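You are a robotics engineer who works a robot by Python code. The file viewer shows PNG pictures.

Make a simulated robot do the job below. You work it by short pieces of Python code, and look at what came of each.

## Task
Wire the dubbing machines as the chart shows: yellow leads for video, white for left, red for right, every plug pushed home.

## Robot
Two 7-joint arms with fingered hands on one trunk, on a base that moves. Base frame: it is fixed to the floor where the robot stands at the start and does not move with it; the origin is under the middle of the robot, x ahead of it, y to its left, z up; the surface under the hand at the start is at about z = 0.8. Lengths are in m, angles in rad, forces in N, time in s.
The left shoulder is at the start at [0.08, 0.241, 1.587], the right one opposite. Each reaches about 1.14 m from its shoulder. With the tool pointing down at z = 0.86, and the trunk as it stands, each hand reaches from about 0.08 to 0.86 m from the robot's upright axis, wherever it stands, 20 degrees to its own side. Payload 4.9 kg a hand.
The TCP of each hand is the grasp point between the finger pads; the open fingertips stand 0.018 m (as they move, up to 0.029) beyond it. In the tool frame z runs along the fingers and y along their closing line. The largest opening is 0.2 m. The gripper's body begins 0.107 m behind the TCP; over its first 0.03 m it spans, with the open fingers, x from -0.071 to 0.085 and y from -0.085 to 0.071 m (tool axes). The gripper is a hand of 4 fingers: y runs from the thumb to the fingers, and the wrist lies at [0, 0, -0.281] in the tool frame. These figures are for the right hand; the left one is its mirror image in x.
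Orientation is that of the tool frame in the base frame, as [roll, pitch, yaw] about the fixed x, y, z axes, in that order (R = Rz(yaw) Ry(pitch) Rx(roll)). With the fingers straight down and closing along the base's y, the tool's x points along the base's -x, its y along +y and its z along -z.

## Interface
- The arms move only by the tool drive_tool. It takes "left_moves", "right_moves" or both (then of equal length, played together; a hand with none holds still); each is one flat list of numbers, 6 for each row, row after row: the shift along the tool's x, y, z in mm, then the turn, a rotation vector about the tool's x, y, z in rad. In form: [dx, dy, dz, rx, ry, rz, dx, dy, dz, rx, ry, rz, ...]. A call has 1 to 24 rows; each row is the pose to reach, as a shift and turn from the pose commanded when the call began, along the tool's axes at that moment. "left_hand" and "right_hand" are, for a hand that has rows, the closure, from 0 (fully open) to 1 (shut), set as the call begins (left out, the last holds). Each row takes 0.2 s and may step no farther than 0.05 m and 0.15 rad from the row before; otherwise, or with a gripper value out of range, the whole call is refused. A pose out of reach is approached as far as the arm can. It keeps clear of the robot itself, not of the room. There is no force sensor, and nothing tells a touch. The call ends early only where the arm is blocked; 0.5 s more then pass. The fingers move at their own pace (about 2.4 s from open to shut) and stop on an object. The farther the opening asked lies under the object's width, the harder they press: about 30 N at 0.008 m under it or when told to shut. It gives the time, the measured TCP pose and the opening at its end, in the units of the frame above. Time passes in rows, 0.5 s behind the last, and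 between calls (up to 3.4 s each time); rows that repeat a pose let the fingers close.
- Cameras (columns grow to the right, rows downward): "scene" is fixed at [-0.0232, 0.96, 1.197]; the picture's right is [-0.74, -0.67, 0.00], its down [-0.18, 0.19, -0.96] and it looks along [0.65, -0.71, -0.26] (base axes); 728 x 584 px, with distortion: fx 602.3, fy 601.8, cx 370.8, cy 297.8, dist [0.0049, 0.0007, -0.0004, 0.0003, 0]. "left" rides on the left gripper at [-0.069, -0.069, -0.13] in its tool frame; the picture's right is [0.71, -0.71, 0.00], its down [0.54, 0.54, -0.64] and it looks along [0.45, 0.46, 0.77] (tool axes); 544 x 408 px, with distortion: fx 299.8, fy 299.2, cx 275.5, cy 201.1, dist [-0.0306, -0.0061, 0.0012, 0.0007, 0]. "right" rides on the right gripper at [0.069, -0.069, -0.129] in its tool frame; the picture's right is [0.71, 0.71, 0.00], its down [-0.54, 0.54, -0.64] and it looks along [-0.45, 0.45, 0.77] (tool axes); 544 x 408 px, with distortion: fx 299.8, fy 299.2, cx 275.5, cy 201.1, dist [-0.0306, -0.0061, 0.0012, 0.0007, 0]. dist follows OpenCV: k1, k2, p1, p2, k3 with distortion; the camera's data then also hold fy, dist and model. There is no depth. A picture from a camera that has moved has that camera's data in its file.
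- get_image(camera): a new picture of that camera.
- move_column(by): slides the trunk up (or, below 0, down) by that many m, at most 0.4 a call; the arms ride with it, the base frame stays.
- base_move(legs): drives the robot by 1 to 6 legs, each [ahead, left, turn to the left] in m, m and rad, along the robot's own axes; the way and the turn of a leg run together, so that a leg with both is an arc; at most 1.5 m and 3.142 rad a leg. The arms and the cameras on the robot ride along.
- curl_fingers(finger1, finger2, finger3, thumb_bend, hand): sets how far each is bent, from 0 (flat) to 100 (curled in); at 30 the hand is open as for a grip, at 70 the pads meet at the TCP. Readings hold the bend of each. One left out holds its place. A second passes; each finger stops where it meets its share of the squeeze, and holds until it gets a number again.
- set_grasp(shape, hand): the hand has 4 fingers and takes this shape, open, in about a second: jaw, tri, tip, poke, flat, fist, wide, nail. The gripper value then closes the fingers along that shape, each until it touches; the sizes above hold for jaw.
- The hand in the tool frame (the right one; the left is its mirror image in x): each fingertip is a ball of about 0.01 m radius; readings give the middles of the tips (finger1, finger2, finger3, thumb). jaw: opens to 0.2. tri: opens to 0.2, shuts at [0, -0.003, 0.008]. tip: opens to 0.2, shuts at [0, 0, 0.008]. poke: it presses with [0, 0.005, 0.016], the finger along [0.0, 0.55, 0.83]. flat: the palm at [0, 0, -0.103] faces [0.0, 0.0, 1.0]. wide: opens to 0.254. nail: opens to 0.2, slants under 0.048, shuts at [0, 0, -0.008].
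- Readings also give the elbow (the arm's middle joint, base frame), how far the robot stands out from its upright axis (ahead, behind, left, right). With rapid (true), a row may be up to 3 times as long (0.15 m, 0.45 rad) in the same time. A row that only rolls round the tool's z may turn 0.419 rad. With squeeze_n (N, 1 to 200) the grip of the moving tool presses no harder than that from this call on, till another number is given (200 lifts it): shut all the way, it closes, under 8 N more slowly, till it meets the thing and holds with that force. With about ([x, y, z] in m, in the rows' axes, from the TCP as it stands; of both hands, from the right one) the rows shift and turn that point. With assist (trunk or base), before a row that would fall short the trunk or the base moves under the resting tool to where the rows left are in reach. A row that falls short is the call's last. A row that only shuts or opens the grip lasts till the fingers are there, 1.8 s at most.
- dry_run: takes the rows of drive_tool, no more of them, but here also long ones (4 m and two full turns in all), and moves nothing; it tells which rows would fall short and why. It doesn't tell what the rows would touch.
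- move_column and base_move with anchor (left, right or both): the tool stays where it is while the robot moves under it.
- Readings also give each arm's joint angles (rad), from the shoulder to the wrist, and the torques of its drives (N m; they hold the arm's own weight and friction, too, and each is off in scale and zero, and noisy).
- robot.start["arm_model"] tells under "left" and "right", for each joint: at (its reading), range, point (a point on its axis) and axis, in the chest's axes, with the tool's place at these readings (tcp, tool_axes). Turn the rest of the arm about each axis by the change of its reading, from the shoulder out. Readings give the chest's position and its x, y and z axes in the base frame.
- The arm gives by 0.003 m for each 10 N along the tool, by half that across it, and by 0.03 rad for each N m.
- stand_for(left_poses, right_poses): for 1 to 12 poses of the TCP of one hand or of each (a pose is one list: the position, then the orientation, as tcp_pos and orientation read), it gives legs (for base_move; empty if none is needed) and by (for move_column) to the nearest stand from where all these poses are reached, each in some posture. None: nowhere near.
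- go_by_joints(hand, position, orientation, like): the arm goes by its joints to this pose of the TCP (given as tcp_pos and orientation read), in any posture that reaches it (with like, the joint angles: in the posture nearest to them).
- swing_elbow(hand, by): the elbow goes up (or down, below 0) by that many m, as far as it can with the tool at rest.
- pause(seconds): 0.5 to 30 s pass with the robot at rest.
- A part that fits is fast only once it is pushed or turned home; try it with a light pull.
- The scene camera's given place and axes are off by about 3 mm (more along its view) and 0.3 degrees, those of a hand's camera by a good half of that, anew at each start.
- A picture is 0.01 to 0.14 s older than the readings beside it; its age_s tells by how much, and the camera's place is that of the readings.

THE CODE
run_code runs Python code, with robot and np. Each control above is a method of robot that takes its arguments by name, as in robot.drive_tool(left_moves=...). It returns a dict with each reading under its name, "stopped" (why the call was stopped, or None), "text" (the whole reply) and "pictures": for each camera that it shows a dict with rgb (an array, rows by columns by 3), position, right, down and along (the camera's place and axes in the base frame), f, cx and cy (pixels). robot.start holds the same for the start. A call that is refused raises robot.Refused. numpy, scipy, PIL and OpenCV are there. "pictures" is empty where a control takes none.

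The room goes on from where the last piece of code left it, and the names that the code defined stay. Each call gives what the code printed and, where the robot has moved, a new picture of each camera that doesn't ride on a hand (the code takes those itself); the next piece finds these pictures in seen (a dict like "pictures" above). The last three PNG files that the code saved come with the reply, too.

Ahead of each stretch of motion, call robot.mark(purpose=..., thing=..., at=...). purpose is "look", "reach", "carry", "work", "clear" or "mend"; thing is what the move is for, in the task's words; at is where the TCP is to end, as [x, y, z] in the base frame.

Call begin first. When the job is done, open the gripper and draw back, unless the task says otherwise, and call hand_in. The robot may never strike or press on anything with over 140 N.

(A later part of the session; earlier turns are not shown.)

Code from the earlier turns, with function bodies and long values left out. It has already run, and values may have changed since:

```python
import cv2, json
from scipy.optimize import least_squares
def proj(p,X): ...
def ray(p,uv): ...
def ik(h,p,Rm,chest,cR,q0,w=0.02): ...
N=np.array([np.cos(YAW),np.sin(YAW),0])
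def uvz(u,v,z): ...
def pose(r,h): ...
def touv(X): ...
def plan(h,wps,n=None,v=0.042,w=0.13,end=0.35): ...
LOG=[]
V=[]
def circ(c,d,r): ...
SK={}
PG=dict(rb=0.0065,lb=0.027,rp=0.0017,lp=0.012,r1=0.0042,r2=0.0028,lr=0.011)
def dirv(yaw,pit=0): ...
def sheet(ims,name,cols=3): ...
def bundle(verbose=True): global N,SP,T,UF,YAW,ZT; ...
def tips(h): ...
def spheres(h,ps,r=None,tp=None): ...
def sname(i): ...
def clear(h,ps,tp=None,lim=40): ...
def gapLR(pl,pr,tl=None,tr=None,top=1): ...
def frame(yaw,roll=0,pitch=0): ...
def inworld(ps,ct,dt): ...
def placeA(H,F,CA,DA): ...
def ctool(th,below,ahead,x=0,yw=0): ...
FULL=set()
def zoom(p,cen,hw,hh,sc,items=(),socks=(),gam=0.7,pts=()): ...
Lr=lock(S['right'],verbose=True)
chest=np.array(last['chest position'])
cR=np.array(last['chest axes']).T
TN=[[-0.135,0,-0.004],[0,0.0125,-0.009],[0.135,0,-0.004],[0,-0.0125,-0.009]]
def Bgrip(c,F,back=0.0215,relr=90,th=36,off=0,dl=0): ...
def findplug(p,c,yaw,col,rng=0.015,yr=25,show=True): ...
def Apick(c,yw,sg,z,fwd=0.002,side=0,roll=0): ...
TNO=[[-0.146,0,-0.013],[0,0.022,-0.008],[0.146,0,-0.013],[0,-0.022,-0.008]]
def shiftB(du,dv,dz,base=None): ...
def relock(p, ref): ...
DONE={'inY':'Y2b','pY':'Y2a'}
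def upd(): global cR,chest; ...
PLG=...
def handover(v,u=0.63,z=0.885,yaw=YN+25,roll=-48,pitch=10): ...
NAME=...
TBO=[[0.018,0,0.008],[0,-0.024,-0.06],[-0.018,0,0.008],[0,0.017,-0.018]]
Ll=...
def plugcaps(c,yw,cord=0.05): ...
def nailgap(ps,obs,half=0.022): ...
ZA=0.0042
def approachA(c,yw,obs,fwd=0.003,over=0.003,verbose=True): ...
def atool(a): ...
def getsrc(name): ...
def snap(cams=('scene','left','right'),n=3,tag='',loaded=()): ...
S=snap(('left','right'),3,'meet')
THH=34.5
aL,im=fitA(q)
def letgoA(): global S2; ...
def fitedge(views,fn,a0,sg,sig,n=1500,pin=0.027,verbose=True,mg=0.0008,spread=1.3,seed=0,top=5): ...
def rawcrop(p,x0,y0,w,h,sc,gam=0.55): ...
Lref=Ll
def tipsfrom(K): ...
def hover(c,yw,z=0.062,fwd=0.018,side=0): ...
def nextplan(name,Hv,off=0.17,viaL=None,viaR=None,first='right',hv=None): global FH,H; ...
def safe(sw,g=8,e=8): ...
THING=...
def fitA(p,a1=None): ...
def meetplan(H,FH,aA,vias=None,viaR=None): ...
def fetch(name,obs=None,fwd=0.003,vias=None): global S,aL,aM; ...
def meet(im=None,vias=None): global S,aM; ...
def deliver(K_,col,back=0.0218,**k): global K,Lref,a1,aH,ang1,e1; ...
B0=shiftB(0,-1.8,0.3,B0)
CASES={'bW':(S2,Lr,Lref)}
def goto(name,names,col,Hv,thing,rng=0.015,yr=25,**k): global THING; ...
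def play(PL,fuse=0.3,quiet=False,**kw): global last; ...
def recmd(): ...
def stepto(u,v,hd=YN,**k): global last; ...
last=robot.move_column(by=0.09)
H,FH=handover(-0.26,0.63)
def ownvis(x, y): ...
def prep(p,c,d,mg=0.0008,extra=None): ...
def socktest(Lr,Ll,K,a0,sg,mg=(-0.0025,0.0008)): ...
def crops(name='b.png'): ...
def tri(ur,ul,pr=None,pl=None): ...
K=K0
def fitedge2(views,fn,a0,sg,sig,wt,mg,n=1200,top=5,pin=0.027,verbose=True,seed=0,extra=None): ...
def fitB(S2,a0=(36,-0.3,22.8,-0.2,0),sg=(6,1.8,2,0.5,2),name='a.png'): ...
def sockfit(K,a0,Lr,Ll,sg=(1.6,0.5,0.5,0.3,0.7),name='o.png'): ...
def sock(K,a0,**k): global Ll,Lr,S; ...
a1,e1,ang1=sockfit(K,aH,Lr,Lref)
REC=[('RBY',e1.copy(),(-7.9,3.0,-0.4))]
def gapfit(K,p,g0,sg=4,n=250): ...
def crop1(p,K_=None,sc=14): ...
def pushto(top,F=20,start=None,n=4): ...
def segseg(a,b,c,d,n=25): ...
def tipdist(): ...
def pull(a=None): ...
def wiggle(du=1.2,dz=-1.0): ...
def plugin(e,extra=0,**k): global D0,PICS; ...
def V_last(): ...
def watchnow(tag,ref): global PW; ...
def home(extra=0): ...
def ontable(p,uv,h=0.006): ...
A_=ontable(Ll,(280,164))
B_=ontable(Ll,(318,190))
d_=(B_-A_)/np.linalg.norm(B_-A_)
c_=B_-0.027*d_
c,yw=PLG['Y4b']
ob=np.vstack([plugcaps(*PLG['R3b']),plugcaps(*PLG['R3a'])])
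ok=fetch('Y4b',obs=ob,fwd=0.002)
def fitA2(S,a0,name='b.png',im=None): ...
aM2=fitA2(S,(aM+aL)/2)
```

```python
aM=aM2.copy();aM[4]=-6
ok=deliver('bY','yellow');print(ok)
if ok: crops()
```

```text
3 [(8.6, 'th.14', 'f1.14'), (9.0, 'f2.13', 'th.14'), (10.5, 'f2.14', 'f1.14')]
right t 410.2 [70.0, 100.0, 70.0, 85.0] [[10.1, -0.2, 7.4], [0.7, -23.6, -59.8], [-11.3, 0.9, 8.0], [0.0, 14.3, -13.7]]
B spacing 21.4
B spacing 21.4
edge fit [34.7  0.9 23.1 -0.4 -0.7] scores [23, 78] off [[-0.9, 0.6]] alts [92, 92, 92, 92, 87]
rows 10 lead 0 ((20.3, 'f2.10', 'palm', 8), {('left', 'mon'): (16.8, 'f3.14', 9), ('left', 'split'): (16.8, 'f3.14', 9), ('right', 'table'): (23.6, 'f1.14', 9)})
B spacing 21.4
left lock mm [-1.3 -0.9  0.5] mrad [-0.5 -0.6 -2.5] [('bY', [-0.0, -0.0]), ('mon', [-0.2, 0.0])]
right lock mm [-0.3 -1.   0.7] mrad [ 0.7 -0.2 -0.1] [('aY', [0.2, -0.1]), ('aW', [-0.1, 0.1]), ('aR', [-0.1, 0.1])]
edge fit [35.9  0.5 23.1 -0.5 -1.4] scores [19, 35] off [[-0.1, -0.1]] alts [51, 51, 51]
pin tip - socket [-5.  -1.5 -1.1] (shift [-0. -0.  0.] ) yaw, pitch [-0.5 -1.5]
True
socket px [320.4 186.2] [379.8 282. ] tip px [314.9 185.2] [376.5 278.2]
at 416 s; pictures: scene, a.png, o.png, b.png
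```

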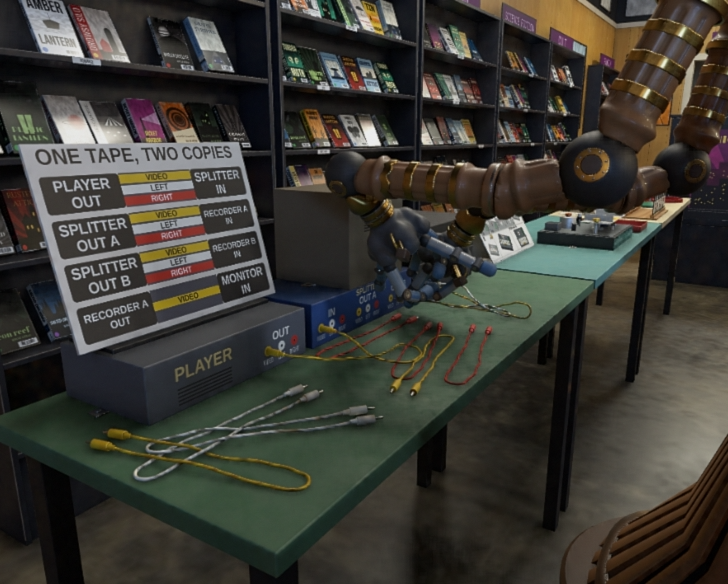

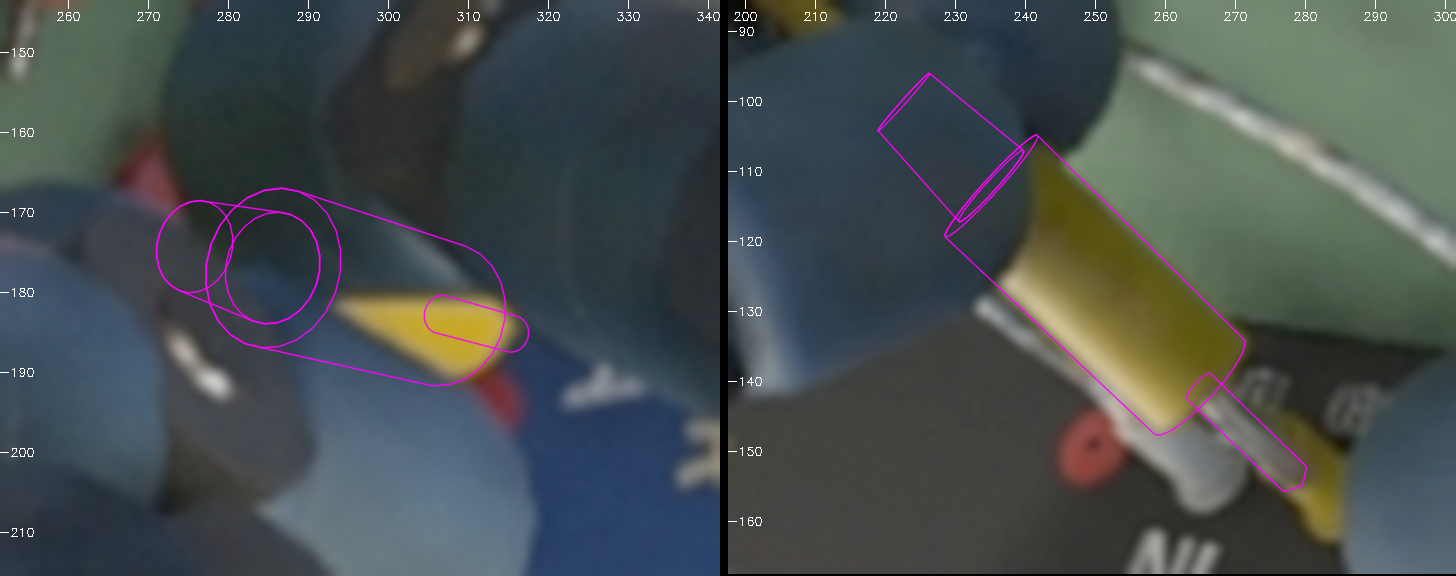

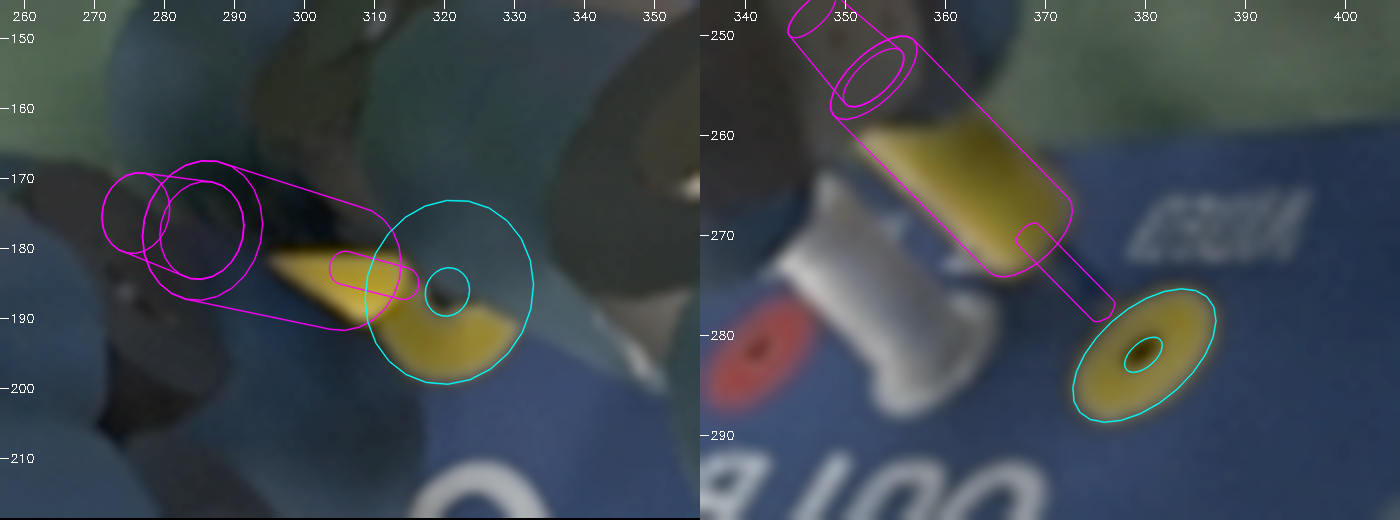

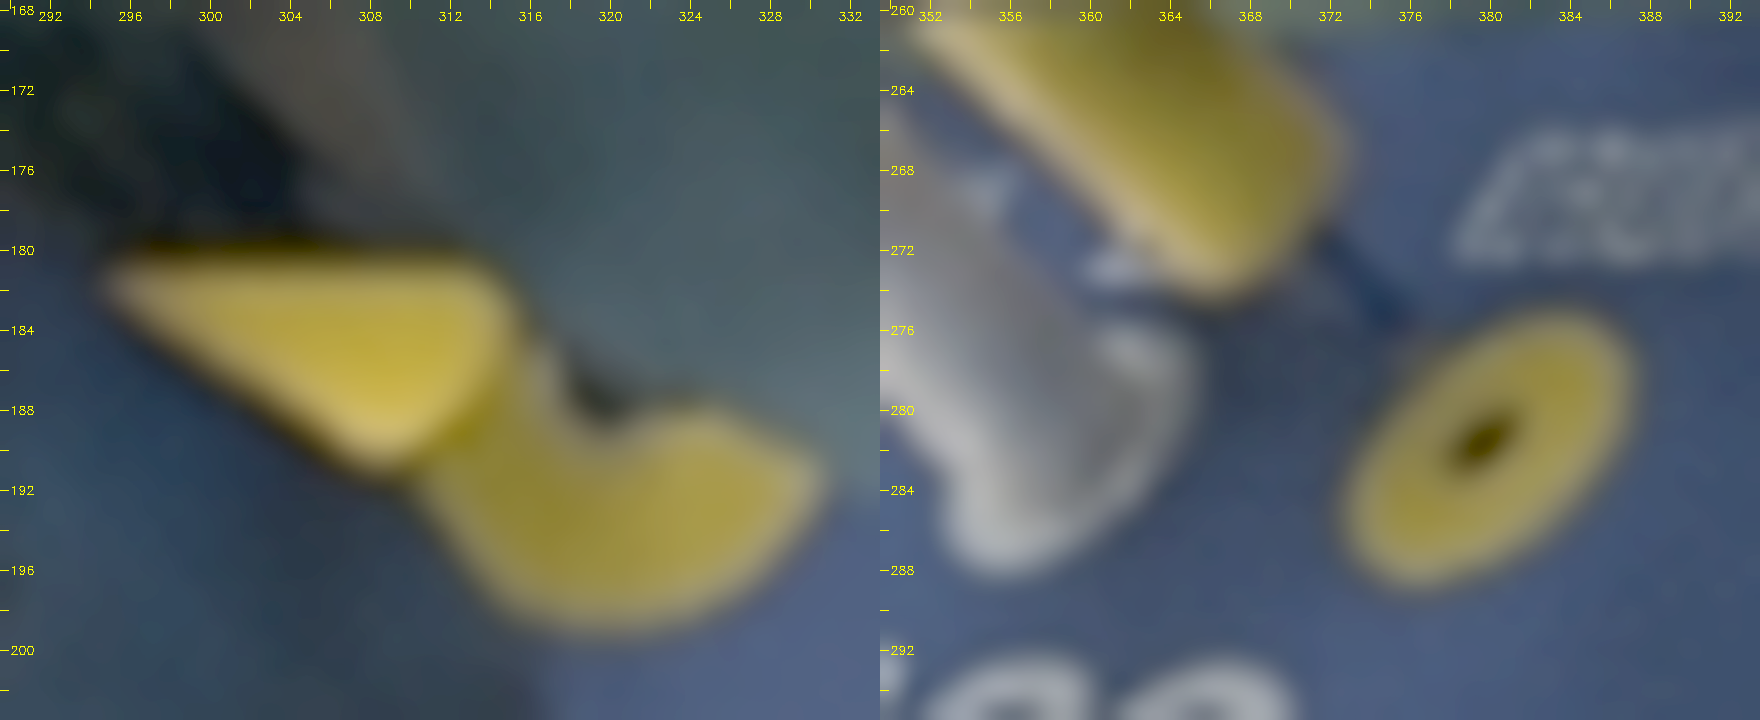

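```python
CASES['bY']=(S2,Lr,Lref)
et=tri((315.8,183.9),(376.5,278.4));print(e1)
def arcshift(p,c,d,pts):
    F=proj(p,circ(c+0.013*d,d,PG['rb']));ce=F.mean(0);ang=np.arctan2(*(F-ce).T[::-1]);r=np.linalg.norm(F-ce,axis=1);pts=np.array(pts,float)
    def f(o):
        q=pts-o-ce;return np.r_[(np.linalg.norm(q,axis=1)-np.interp(np.arctan2(q[:,1],q[:,0]),ang,r,period=2*np.pi))/0.3,o/2]
    s=least_squares(f,np.zeros(2));print('arc shift',np.round(s.x,1),np.round(s.fun*0.3,1));return s.x
cd=inworld(Lr['hp']['right'],*ctool(*a1));o=arcshift(Lr,*cd,[(315.2,183),(314.3,186),(312.6,188.4),(310.6,190.6)])
X=np.array(SK[K]);t=proj(Lr,cd[0]+0.027*cd[1]);tri(t+o*1.2,proj(Lref,X+uvz(*e1*1e-3)))
```

```text
tip - socket [-5.6 -0.3 -1. ] res [ 0.1  0.4  0.3 -0.5]
[-4.9828 -1.4723 -1.0689]
arc shift [ 1.3 -0.1] [ 0.1 -0.  -0.2  0.1  0.2 -0. ]
tip - socket [-5.9 -0.1 -0.1] res [-0.  -0.1 -0.1  0.1]
at 416 s; pictures: none, as the robot has not moved
```

```python
REC.append(('bY',e1.copy(),(-5.7,-0.2,-0.6)))
ok=plugin([-5.6,-0.4,-0.7])
```

```text
force [ 6.7  0.2 -0.8] tips from socket [-46.6   0.8  -0.5] bent -2.0 apart 20.5
gap 14.0 yaw -0.2 pitch 1.4 scores [23, 24, 22, 20, 22, 21, 19, 18, 18, 18, 19, 19, 18, 27, 29, 30, 29] hole grey 29
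NOT IN?
at 417 s; pictures: scene, o.png
```

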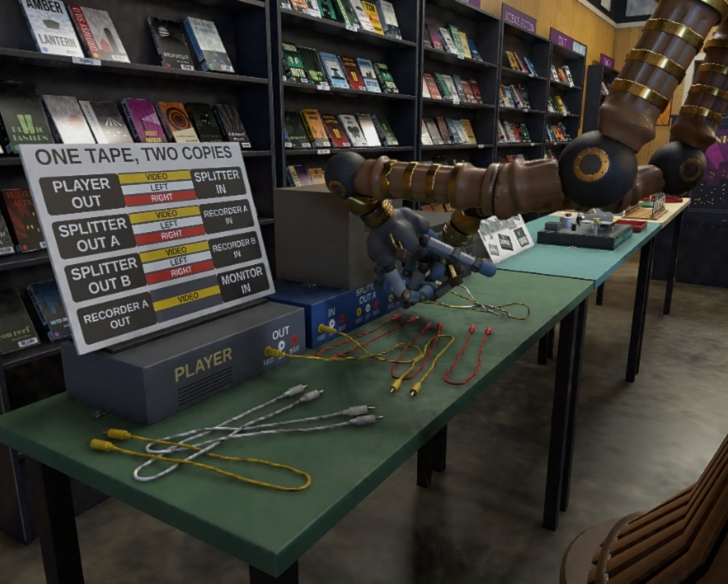

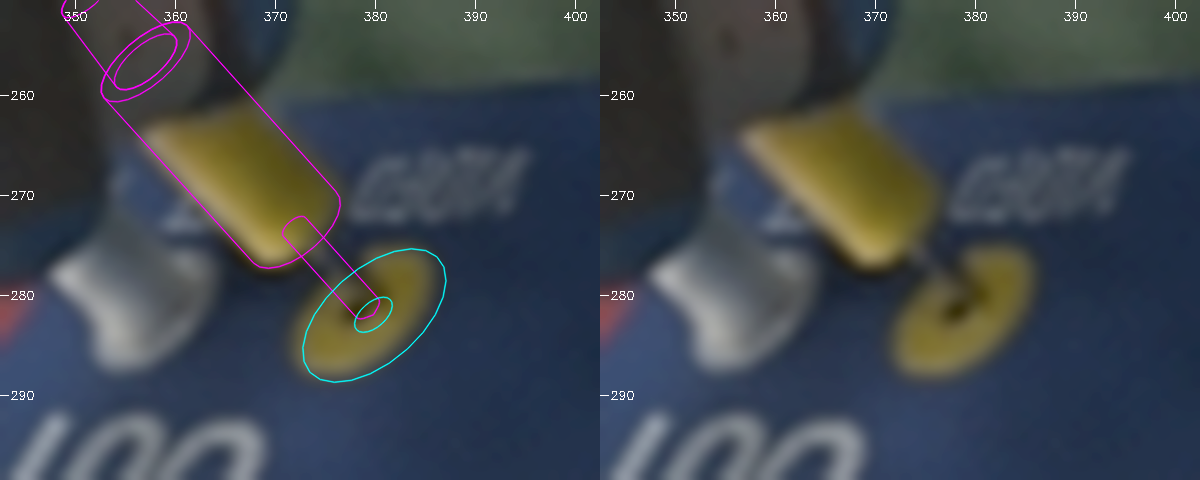

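```python
Sx=snap(('right','left'),8,'miss',loaded=('right',));pw=relock(Sx['left'],Lref);pr_=Sx['right'];X=np.array(SK[K]);a=np.round(proj(pr_,X)).astype(int);b=np.round(proj(pw,X)).astype(int)
sheet([rawcrop(pr_,a[0]-22,a[1]-16,40,34,22),rawcrop(pw,b[0]-20,b[1]-17,32,27,27)],'o.png',2);print(np.round(proj(pr_,X),1),np.round(proj(pw,X),1))
for p in (pr_,pw):
    print([np.round(proj(p,X+uvz(*e))-proj(p,X),2) for e in np.eye(3)*1e-3])
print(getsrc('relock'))
```

```text
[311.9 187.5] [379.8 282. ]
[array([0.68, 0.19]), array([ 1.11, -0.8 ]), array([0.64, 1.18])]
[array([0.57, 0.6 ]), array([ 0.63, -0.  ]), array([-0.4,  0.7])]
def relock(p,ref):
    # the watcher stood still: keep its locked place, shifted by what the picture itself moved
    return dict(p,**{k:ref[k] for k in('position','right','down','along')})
at 417 s; pictures: o.png
```

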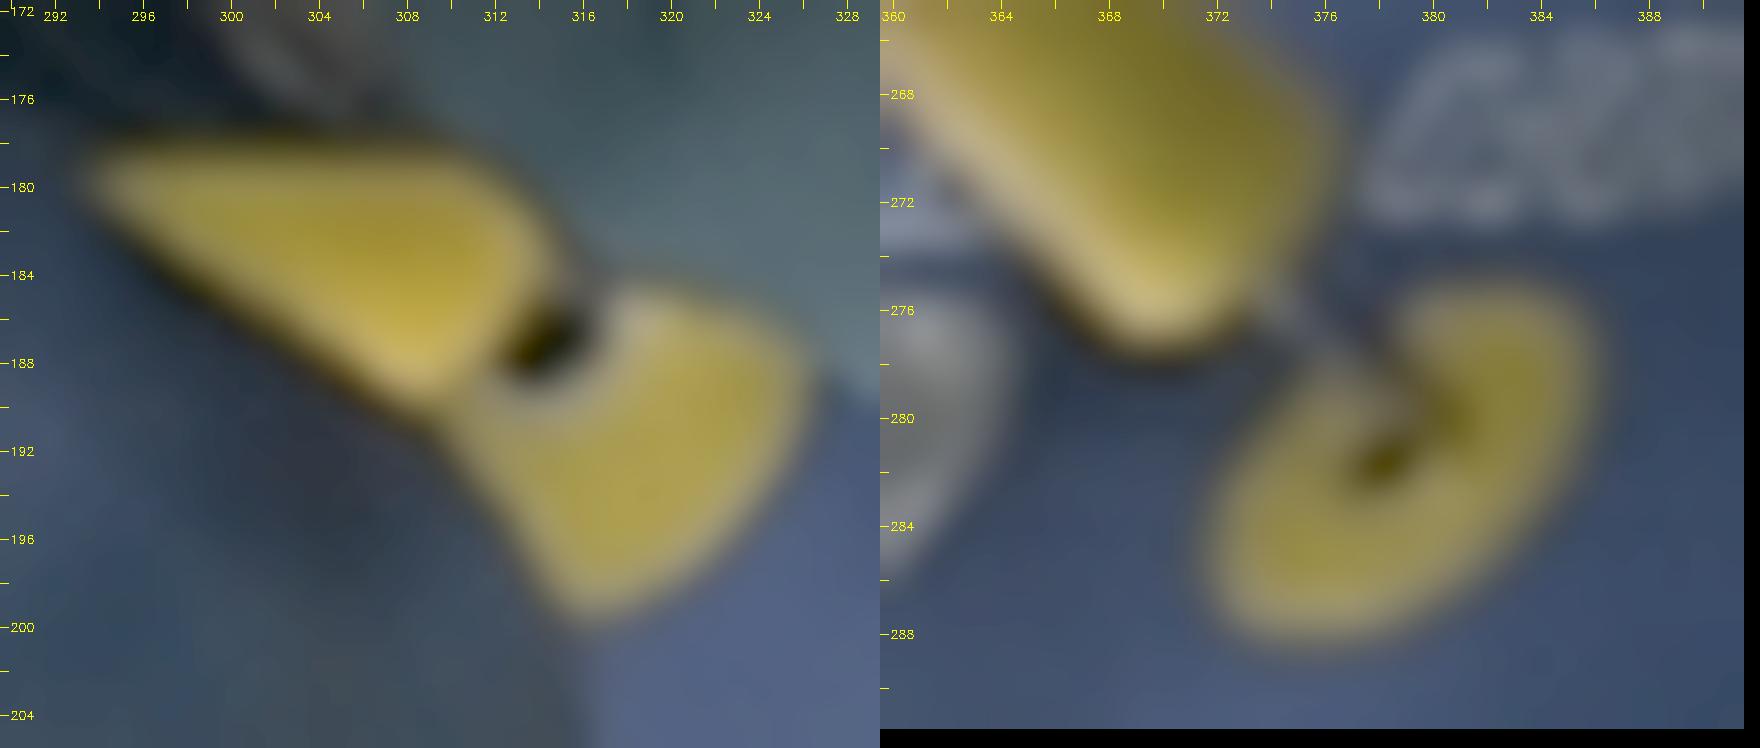

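```python
for h,t,e,er in LOG[-40:]:
    if h=='right': print('%.1f'%t,np.round(touv(e)*1e3,1),np.round(touv(er)*1e3,1))
for p in V[-14:]:
    if p['cam']=='right': print(p['tag'],p['id'],'%.1f'%p['read']['clock'])
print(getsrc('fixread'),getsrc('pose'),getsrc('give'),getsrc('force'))
```

```text
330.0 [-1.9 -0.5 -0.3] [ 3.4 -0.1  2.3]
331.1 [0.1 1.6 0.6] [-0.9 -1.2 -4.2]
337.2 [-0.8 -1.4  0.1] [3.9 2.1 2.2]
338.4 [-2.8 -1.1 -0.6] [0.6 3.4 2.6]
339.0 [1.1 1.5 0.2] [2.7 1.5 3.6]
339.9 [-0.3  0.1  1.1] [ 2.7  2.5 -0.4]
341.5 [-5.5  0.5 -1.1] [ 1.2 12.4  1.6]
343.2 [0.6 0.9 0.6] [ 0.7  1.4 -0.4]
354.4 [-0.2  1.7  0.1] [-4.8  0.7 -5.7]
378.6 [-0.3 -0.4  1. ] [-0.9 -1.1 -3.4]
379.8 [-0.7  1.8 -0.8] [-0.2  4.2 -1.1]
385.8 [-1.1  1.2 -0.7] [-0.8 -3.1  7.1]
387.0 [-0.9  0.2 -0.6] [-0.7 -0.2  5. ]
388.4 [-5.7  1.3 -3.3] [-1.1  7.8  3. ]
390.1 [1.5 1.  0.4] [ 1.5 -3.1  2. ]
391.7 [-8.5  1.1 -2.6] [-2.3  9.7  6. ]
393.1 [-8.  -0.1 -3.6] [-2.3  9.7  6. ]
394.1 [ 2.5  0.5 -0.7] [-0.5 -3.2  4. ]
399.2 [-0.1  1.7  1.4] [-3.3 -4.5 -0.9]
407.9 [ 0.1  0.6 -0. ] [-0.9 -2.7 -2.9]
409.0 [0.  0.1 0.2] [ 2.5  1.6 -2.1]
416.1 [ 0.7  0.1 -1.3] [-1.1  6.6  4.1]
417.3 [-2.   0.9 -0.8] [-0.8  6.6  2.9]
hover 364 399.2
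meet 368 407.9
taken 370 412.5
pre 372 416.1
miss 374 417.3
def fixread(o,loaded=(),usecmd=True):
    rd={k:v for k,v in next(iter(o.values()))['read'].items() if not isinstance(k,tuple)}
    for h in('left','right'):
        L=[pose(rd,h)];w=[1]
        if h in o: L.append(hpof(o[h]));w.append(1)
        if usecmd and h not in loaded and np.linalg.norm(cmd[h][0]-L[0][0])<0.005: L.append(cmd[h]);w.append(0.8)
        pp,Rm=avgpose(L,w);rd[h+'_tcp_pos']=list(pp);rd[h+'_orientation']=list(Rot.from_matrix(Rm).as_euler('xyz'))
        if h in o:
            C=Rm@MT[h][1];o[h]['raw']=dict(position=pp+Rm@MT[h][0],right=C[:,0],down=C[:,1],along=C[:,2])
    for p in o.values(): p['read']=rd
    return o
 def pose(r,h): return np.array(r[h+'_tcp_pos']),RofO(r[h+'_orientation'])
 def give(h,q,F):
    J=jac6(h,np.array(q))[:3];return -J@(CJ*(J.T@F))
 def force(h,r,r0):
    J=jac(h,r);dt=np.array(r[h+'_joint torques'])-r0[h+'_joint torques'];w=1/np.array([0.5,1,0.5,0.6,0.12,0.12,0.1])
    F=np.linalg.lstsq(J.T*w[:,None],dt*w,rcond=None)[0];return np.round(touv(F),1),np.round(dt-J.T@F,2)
at 417 s; pictures: none, as the robot has not moved
```

```python
def retry(dv,dz,extra=0):
    global B0,D0,PICS
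    b=B0;B0=shiftB(0,-dv,-dz,b)
    robot.mark(purpose='mend',thing='plug missed the hole of '+NAME[K]+': ease back and go in again',at=[float(x) for x in B0[0]+0.0065*N])
    play({'right':[shiftB(2,0,0,b),shiftB(-1.5,-dv*0.3,-dz*0.3,B0),shiftB(-1.0,0,0,B0),shiftB(0.8,0,0,B0),shiftB(3.5,0,0,B0),shiftB(6.5,0,0,B0)]},fuse=0,quiet=True);tipsfrom(K)
    g1,ims=gapfit(K,watchnow('in',Lref),10.5);PICS=[crop1(PW)]
    if g1[0]>11.8 or g1[0]<6: sheet(ims,'o.png',2);print('NOT IN?');return False
    D0=tipdist()-g1[0]
    robot.mark(purpose='work',thing='push the plug home in '+NAME[K],at=[float(x) for x in B0[0]+0.014*N])
    return home(extra)
REC.append(('bY true',(-5.6,1.0,-1.9)))
ok=retry(1.4,-1.2)
```

```text
force [ 2.1 -0.1  0.2] tips from socket [-43.2  -0.1   0.5] bent -0.8 apart 21.0
gap 11.8 yaw 0.9 pitch -3.2 scores [26, 27, 26, 20, 22, 22, 21, 20, 21, 20, 20, 23, 28, 29, 27, 25, 21] hole grey 32
top 31.0 give [-5.7  1.5 -3.9] force [17.2 -1.3 -0.4] tips from socket [-32.8  -1.1  -0.6] bent -7.5 apart 20.4
tips 32.8, home at 31.4
NOT HOME?
at 420 s; pictures: scene, o.png
```

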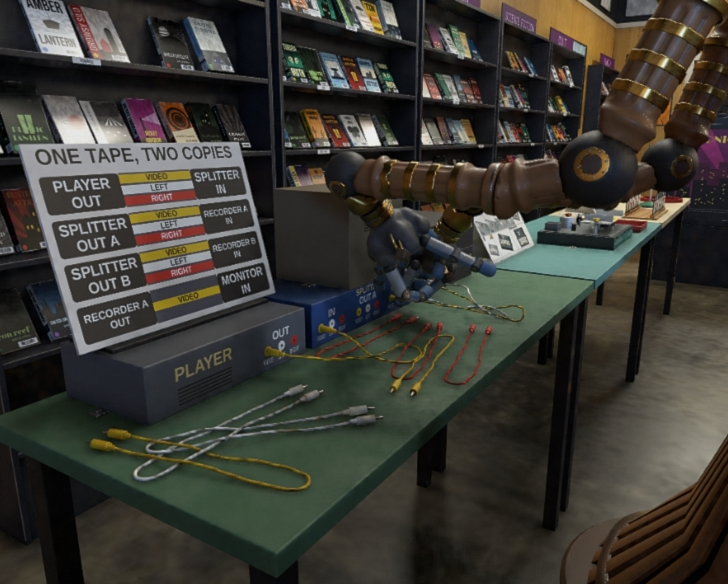

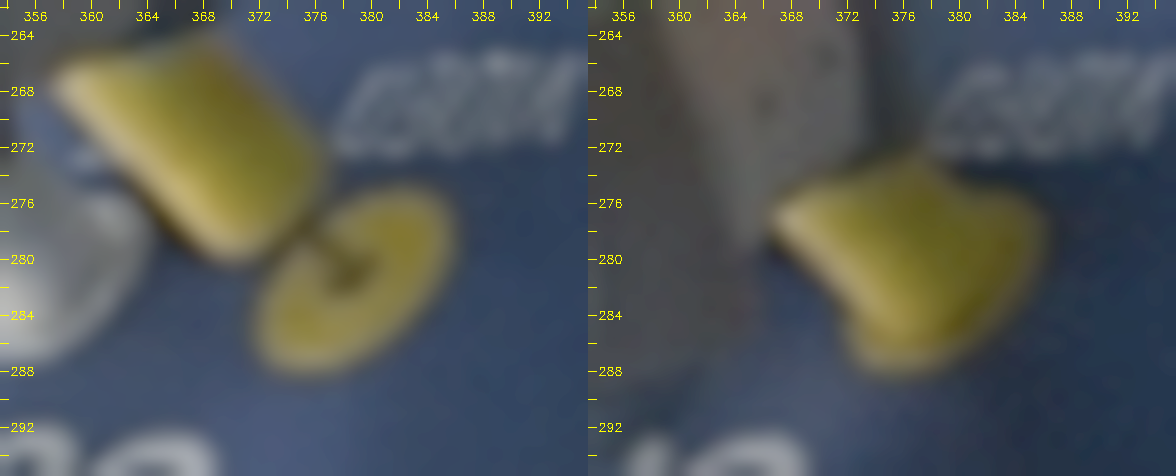

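```python
def relock(p,ref):
    q=dict(p,**{k:ref[k] for k in('position','right','down','along')})
    c=np.round(proj(ref,np.array(SK[K]))).astype(int);sl=np.s_[max(0,c[1]-20):c[1]+30,c[0]+3:c[0]+45]
    g=lambda im:cv2.GaussianBlur(im[sl].astype(np.float32).mean(2),(0,0),0.8)
    try:
        cc,W_=cv2.findTransformECC(g(ref['rgb']),g(p['rgb']),np.eye(2,3,dtype=np.float32),cv2.MOTION_TRANSLATION,(3,60,1e-5),None,1)
        o=W_[:,2]
        if cc>0.8 and np.abs(o).max()<3: q=dict(q,cx=ref['cx']+float(o[0]),cy=ref['cy']+float(o[1]));print('[shift %.1f %.1f]'%tuple(o),end=' ')
        else: print('[no shift, cc %.2f]'%cc,o,end=' ')
    except cv2.error: print('[no ecc]',end=' ')
    return q
PICS.append(crop1(pull()));sheet(PICS,'o.png',3);g,_=gapfit(K,relock(V[-3],Lref),10)
```

```text
force [-3.4 -0.7  0.8] tips from socket [-33.9  -0.5   0.9] bent 1.9 apart 21.2
[no shift, cc 0.75] [-0.4145 -0.7145] [shift -0.6 -0.3] gap 11.0 yaw 1.8 pitch -2.3 scores [26, 27, 24, 23, 24, 23, 21, 22, 22, 22, 26, 29, 30, 29, 27, 24, 19] hole grey 29
at 421 s; pictures: scene, o.png
```

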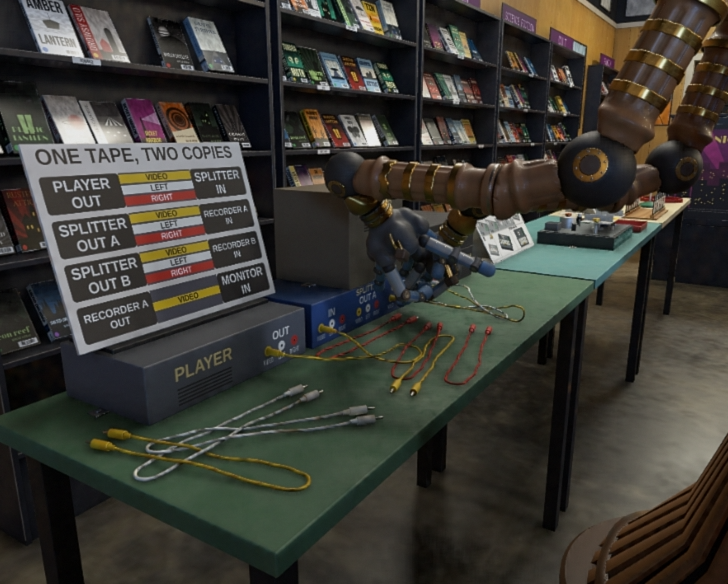

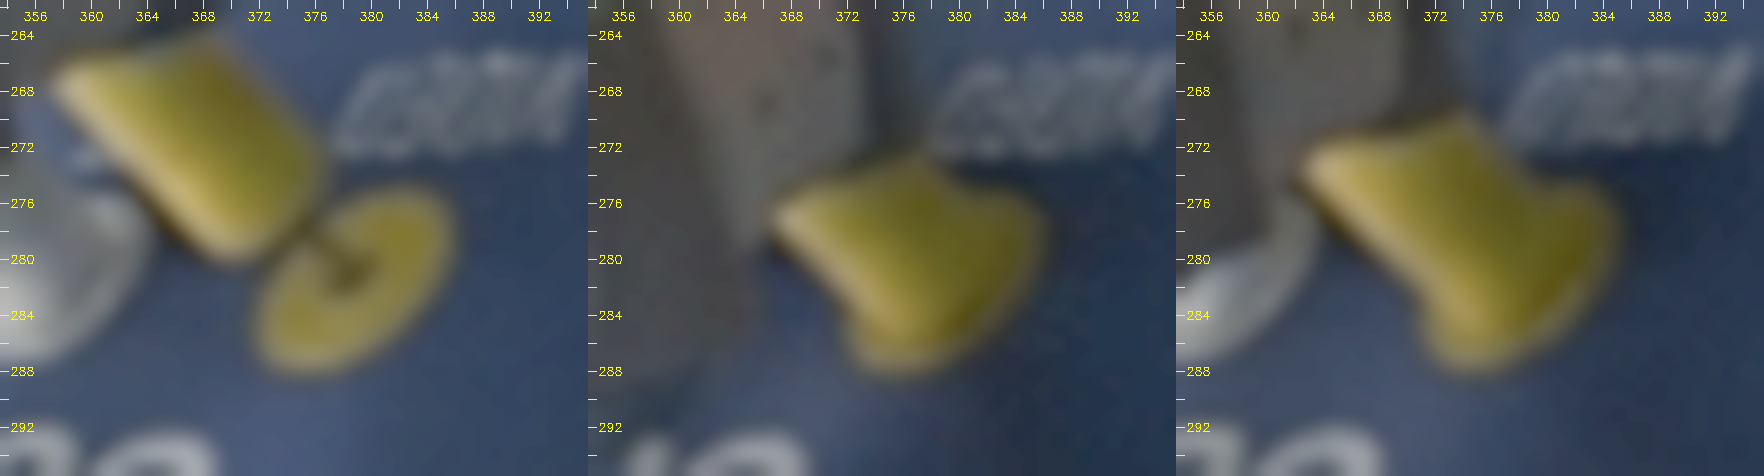

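```python
FULL.add('bY');DONE['bY']='Y4b'
Sx=snap(('scene','left','right'),3,'where')
for k in ('R2a','R2b','R1a','R1b','R3a','R3b'): print(k,np.round(touv(PLG[k][0]),3),round(PLG[k][1]))
def follow(h,path,q=None):
    q=np.array(last[h+'_joint angles']) if q is None else q
    for ps in path: q,ep,er=ik(h,ps[0],ps[1],chest,cR,q)
    print(h,np.round(q,2),'err %.1f %.3f'%(ep*1e3,er));return q
upd()
hv=hover(*PLG['R2b'],z=0.07,fwd=0.03,side=0.008)
PL,sw=nextplan('R2b',handover(-0.27,0.63),hv=hv)
q=follow('left',PL['left']);follow('left',[Apick(*PLG['R2b'],1,ZA,0.002,-0.024)],q);follow('right',PL['right'])
print(clear('left',Apick(*PLG['R2b'],1,ZA,0.002,0),TNO,60),clear('left',Apick(*PLG['R2a'],1,ZA,0.002,0),TNO,60),clear('left',Apick(*PLG['R1b'],1,ZA,0.002,0),TNO,60))
sheet([cv2.resize(Sx['scene']['rgb'][240:420,280:560],None,fx=3.2,fy=3.2,interpolation=cv2.INTER_CUBIC),cv2.resize(Sx['left']['rgb'],(768,576))],'o.png',2)
```

```text
R2a [ 0.692 -0.162  0.805] -65
R2b [ 0.669 -0.168  0.805] -65
R1a [ 0.78  -0.182  0.805] -80
R1b [ 0.745 -0.181  0.805] -80
R3a [ 0.602 -0.189  0.805] -65
R3b [ 0.57  -0.199  0.805] -65
rows 12 lead 1 ((20.1, 'f2.10', 'cam', 0), {('left', 'split'): (16.9, 'f3.14', 0), ('left', 'mon'): (16.9, 'f3.14', 0)})
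left [ 0.68  0.33 -1.21  1.56  0.31 -1.67 -2.33] err 0.0 0.000
left [ 0.85  0.17 -1.26  1.51  0.16 -1.56 -2.46] err 0.0 0.000
right [-0.41 -0.36  0.56  1.81  1.36 -1.36 -0.55] err 0.0 0.000
{'table': (-2.6, 'f2.14')} {'split': (42.3, 'th.4'), 'mon': (42.3, 'th.4'), 'table': (-2.6, 'f2.14')} {'split': (-12.2, 'th.4'), 'mon': (-17.6, 'cam'), 'table': (-2.6, 'f2.14')}
at 421 s; pictures: scene, o.png
```

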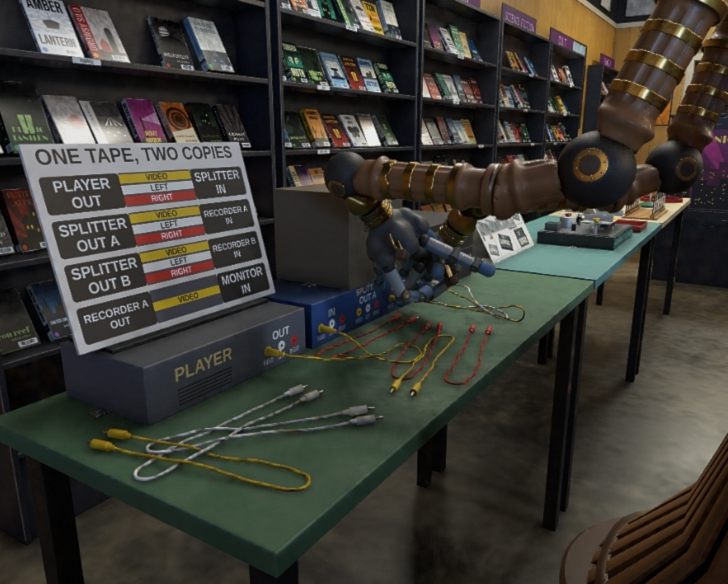

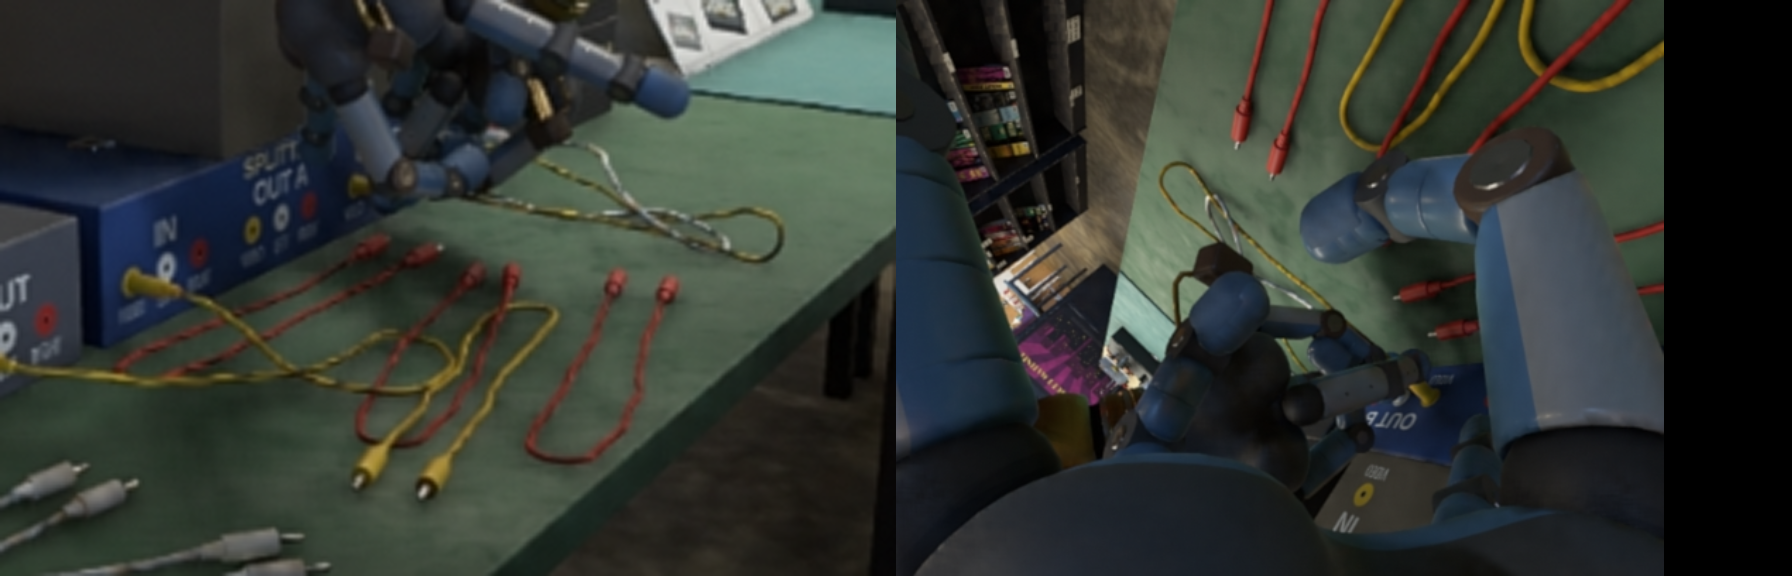

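```python
goto('R2b',['R2b','R2a'],'R',handover(-0.27,0.63),'red plug for Recorder B',hv=hv)
```

```text
rows 12 lead 1 ((20.1, 'f2.10', 'cam', 0), {('left', 'split'): (16.9, 'f3.14', 0), ('left', 'mon'): (16.9, 'f3.14', 0)})
right t 422.5 [67.0, 100.0, 67.0, 83.0] [[17.4, -0.5, 9.2], [-0.3, -23.5, -59.5], [-16.8, 1.0, 8.3], [-0.2, 15.3, -15.3]]
no sockets
R2b coarse [ 0.6692 -0.1667  0.8046] -57 0.94 fine [ 0.6689 -0.1669  0.8046] -57.2 q 0.96 seen 1.00
R2a coarse [ 0.6919 -0.1573  0.8046] -72 0.96 fine [ 0.6921 -0.1572  0.8046] -70.4 q 0.96 seen 1.00
at 426 s; pictures: scene, a.png
```

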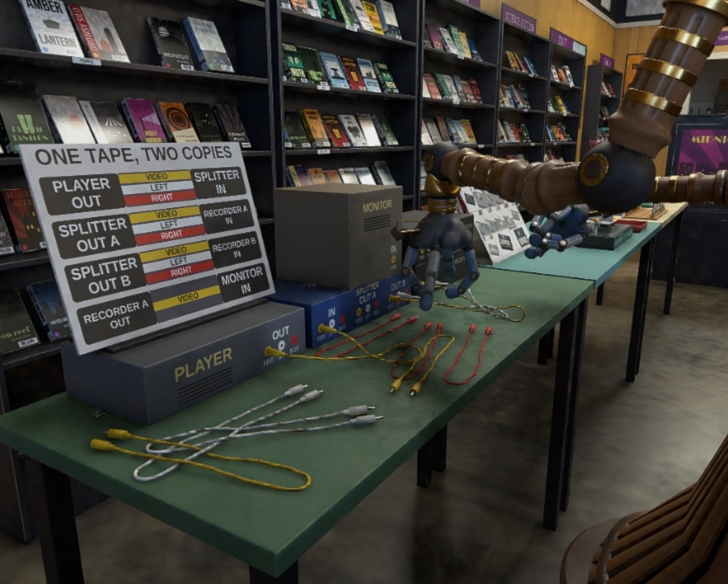

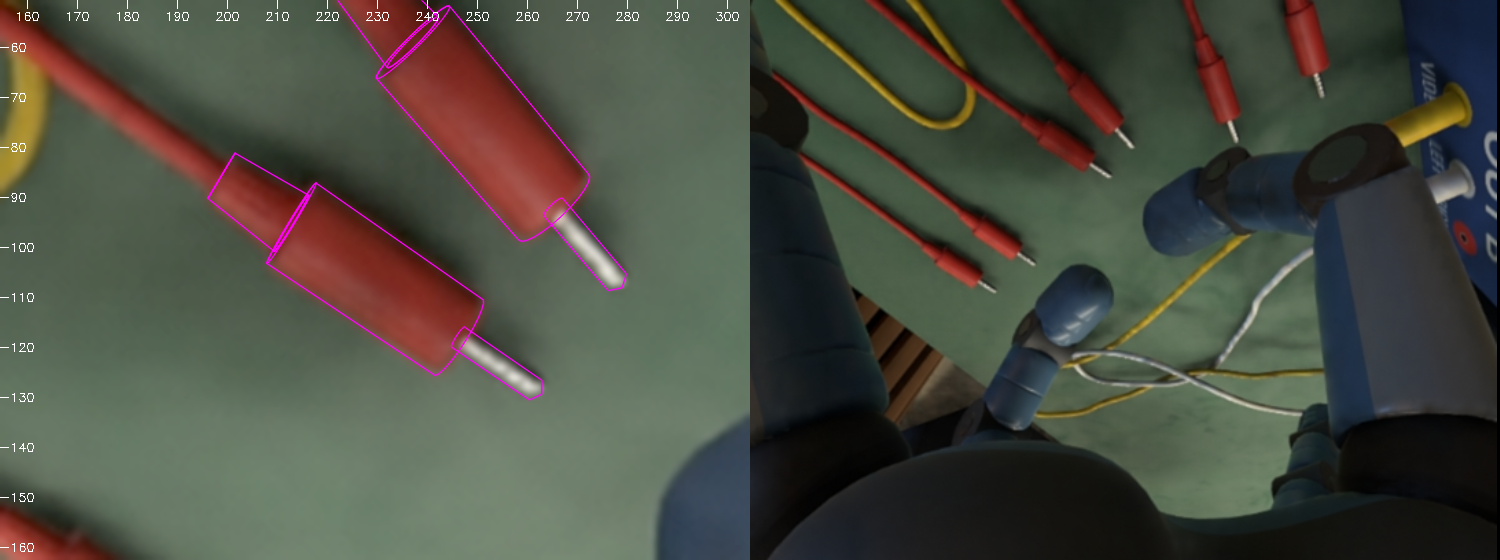

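```python
def meet(im=None,vias=None):
    global aM,S
    PL,sw=meetplan(H,FH,aL,vias)
    if not safe(sw,3,5): print('CHECK PATH');return False
    robot.mark(purpose='carry',thing=THING+', to the right hand',at=[float(x) for x in PL['left'][-1][0]])
    r=play(PL,quiet=True);tips('left')
    if r['stopped']: return False
    S=snap(('left','right'),3,'meet');a_,im2=fitA(S['left'],aL);aM=fitA2(S,(a_+aL)/2);return True
for k in ('R1a','R1b','R3a','R3b'): PLG[k]=findplug(Ll,*PLG[k],'R',0.008,12)
ok=fetch('R2b',obs=plugcaps(*PLG['R2a']),fwd=0.001);print(ok)
```

```text
coarse [ 0.7827 -0.18    0.8046] -77 0.78 fine [ 0.7824 -0.1776  0.8046] -79.9 q 0.96 seen 1.00
coarse [ 0.7431 -0.1785  0.8046] -83 0.95 fine [ 0.7429 -0.1787  0.8046] -83.5 q 0.96 seen 1.00
coarse [ 0.604  -0.1909  0.8046] -68 0.92 fine [ 0.6043 -0.1914  0.8046] -66.8 q 0.97 seen 1.00
coarse [ 0.57   -0.1958  0.8046] -68 0.90 fine [ 0.5697 -0.1962  0.8046] -68.5 q 0.97 seen 1.00
sweep from 5 (h 12.0) to 22
end clear {'table': (-5.6, 'f2.14')}
left t 428.0 pinch uvz [ 0.6906 -0.1582  0.7931] err mm [1.2 0.6 0.8] q [ 0.66  0.25 -1.08  1.41  0.22 -1.53 -2.35]
tip heights mm f2 10.9 th 10.4
spacing 35.9 t 430.5 [24.0, 72.0, 19.0, 62.0] [[-117.9, 1.0, 5.8], [-0.1, 18.3, -8.3], [122.4, 0.4, 4.2], [-0.4, -17.6, -8.1]]
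CHECK PICK
False
at 431 s; pictures: scene, a.png
```

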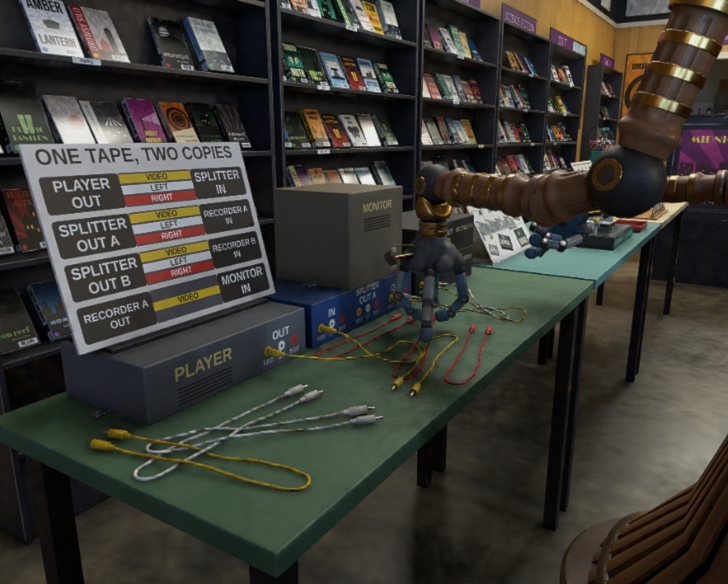

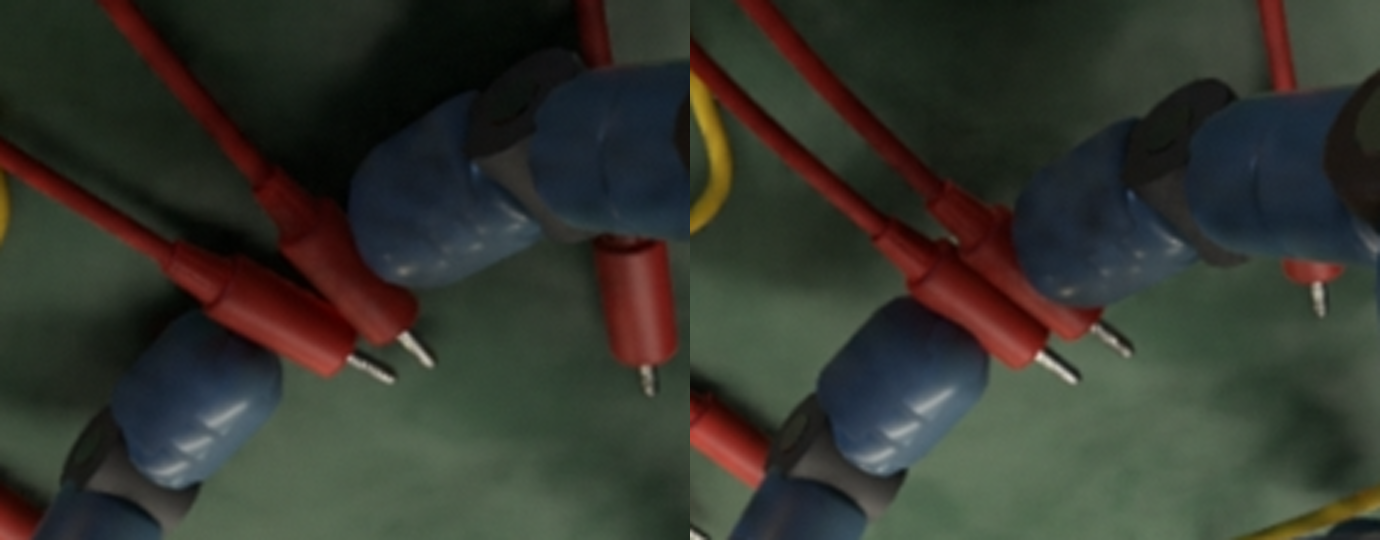

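```python
_clear0=clear
def clear(h,ps,tp=None,lim=40):
    out=_clear0(h,ps,tp,lim);X,rad=spheres(h,ps,None,tp)
    for k in FULL:
        if k==K and h=='right': continue
        s=np.array(SK[k]);t=np.clip((s-X)@N,0,0.034);d=np.linalg.norm(X-(s-t[:,None]*N),axis=1)-rad-np.where(t<0.027,0.006,0.004)
        if d.min()*1e3<lim and h=='left': out['plug '+k]=(round(float(d.min())*1e3,1),sname(int(d.argmin())))
    return out
def approachA(c,yw,obs,fwd=0.003,over=0.003,verbose=True):
    G_=lambda s,h:Apick(c,yw,1,ZA+h,fwd,s)
    if obs is None or nailgap(G_(0,0),obs)>0.5: return [G_(0,0.014),G_(0,-over)],0
    lf=frame(yw)[:,1];rel=obs[:,:3]-c;near=np.argmin(np.linalg.norm(rel,axis=1));sn=-np.sign(rel[near]@lf)   # always away from the neighbour
    cand=[s for s in sn*np.arange(0,0.0401,0.001) if nailgap(G_(s,0),obs)>0.3]
    sf=min(cand,key=abs)
    if abs(sf)<=0.005: return [G_(sf,0.014),G_(sf,-over)],sf
    s0=sn*0.005;h0=next(h for h in np.arange(0,0.02,0.0005) if nailgap(G_(s0,h),obs)>0)
    if verbose: print('sweep from %.0f (h %.1f) to %.0f'%(s0*1e3,h0*1e3,sf*1e3))
    return [G_(s0,h0+0.012),G_(s0,h0),G_(sf,0),G_(sf,-over)],sf
p=S['left'];ps=pose(p['read'],'left')
aL,vs=fitedge([p],lambda a:inworld(ps,*atool(a)),(-3,5.5,-0.5,0,0),(3,1.3,0.5,4,6),[0],n=800,top=3,mg=-0.001)
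aT,vs=fitedge([p],lambda a:inworld(ps,*atool(a)),(-3,-6.5,-0.5,0,0),(3,1.3,0.5,4,6),[0],n=800,top=3,mg=-0.001)
cd=inworld(ps,*atool(aL));cdT=inworld(ps,*atool(aT));sheet([zoom(p,cd[0],64,50,7,[cd,cdT]),cv2.resize(p['rgb'],(896,672))],'a.png',2)
TN2=np.array(last['left_fingertips']);print(TN2,TN,THH)
for u,v,z,yw,pt in [(0.665,-0.16,0.858,-25,5),(0.665,-0.16,0.858,-10,5),(0.66,-0.16,0.855,-25,0),(0.65,-0.17,0.86,5,5)]:
    H_,F_=handover(v,u,z,yw,-48,pt);a=placeA(H_,F_,*atool(aL));b=Bgrip(H_,F_,relr=100,th=THH,back=0.0218)
    print((u,v,z,yw,pt),clear('left',a,TN2,40),clear('right',b,TBO,40),gapLR(a,b,TN2,TBO,2))
    follow('left',plan('left',[a]));follow('right',plan('right',[b]))
```

```text
edge fit [ 1.2  6.  -0.3  0.6 -1.1] scores [68] off [] alts [65, 63, 63]
edge fit [ 2.8 -6.8 -0.6  0.9  2.4] scores [53] off [] alts [51, 46, 46]
[[-0.1179  0.001   0.0058]
 [-0.0001  0.0183 -0.0083]
 [ 0.1224  0.0004  0.0042]
 [-0.0004 -0.0176 -0.0081]] [[-0.135, 0, -0.004], [0, 0.0125, -0.009], [0.135, 0, -0.004], [0, -0.0125, -0.009]] 34.5
(0.665, -0.16, 0.858, -25, 5) {'mon': (30.1, 'wrist'), 'table': (19.7, 'th.10'), 'plug bW': (23.7, 'f3.14'), 'plug bY': (18.1, 'f3.14')} {'table': (23.2, 'f3.4')} [(1.8, 'f2.13', 'th.14'), (6.2, 'f2.14', 'f1.14')]
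left [ 0.53  0.45 -0.7   0.96  1.02 -1.76 -2.18] err 0.0 0.000
right [ 0.98 -0.69 -0.99  1.42  0.3  -0.    0.15] err 0.0 0.000
(0.665, -0.16, 0.858, -10, 5) {'split': (25.4, 'f3.14'), 'mon': (25.4, 'f3.14'), 'table': (19.7, 'th.10'), 'plug bY': (15.4, 'f3.14')} {'table': (23.2, 'f3.4')} [(1.8, 'f2.13', 'th.14'), (6.2, 'f2.14', 'f1.14')]
left [ 0.66  0.31 -0.68  1.15  0.99 -1.69 -2.  ] err 0.0 0.000
right [ 0.65 -0.44 -0.93  1.51  0.27 -0.21  0.39] err 0.0 0.000
(0.66, -0.16, 0.855, -25, 0) {'mon': (18.1, 'wrist'), 'table': (16.7, 'th.10'), 'plug bW': (19.8, 'f3.14'), 'plug bY': (12.8, 'f3.13')} {'table': (24.5, 'f3.10')} [(1.8, 'f2.13', 'th.14'), (6.2, 'f2.14', 'f1.14')]
left [ 0.49  0.48 -0.69  0.92  1.01 -1.78 -2.12] err 0.0 0.000
right [ 0.99 -0.72 -0.97  1.48  0.14 -0.11  0.32] err 0.0 0.000
(0.65, -0.17, 0.86, 5, 5) {'split': (33.7, 'f3.14'), 'mon': (33.7, 'f3.14'), 'table': (21.7, 'th.10'), 'plug bY': (33.5, 'f3.14')} {'table': (25.2, 'f3.4')} [(1.8, 'f2.13', 'th.14'), (6.2, 'f2.14', 'f1.14')]
left [ 0.81  0.12 -0.68  1.38  0.9  -1.63 -1.85] err 0.0 0.000
right [-0.17 -0.25 -0.35  1.58  0.58 -0.32  0.34] err 0.0 0.000
at 431 s; pictures: a.png
```

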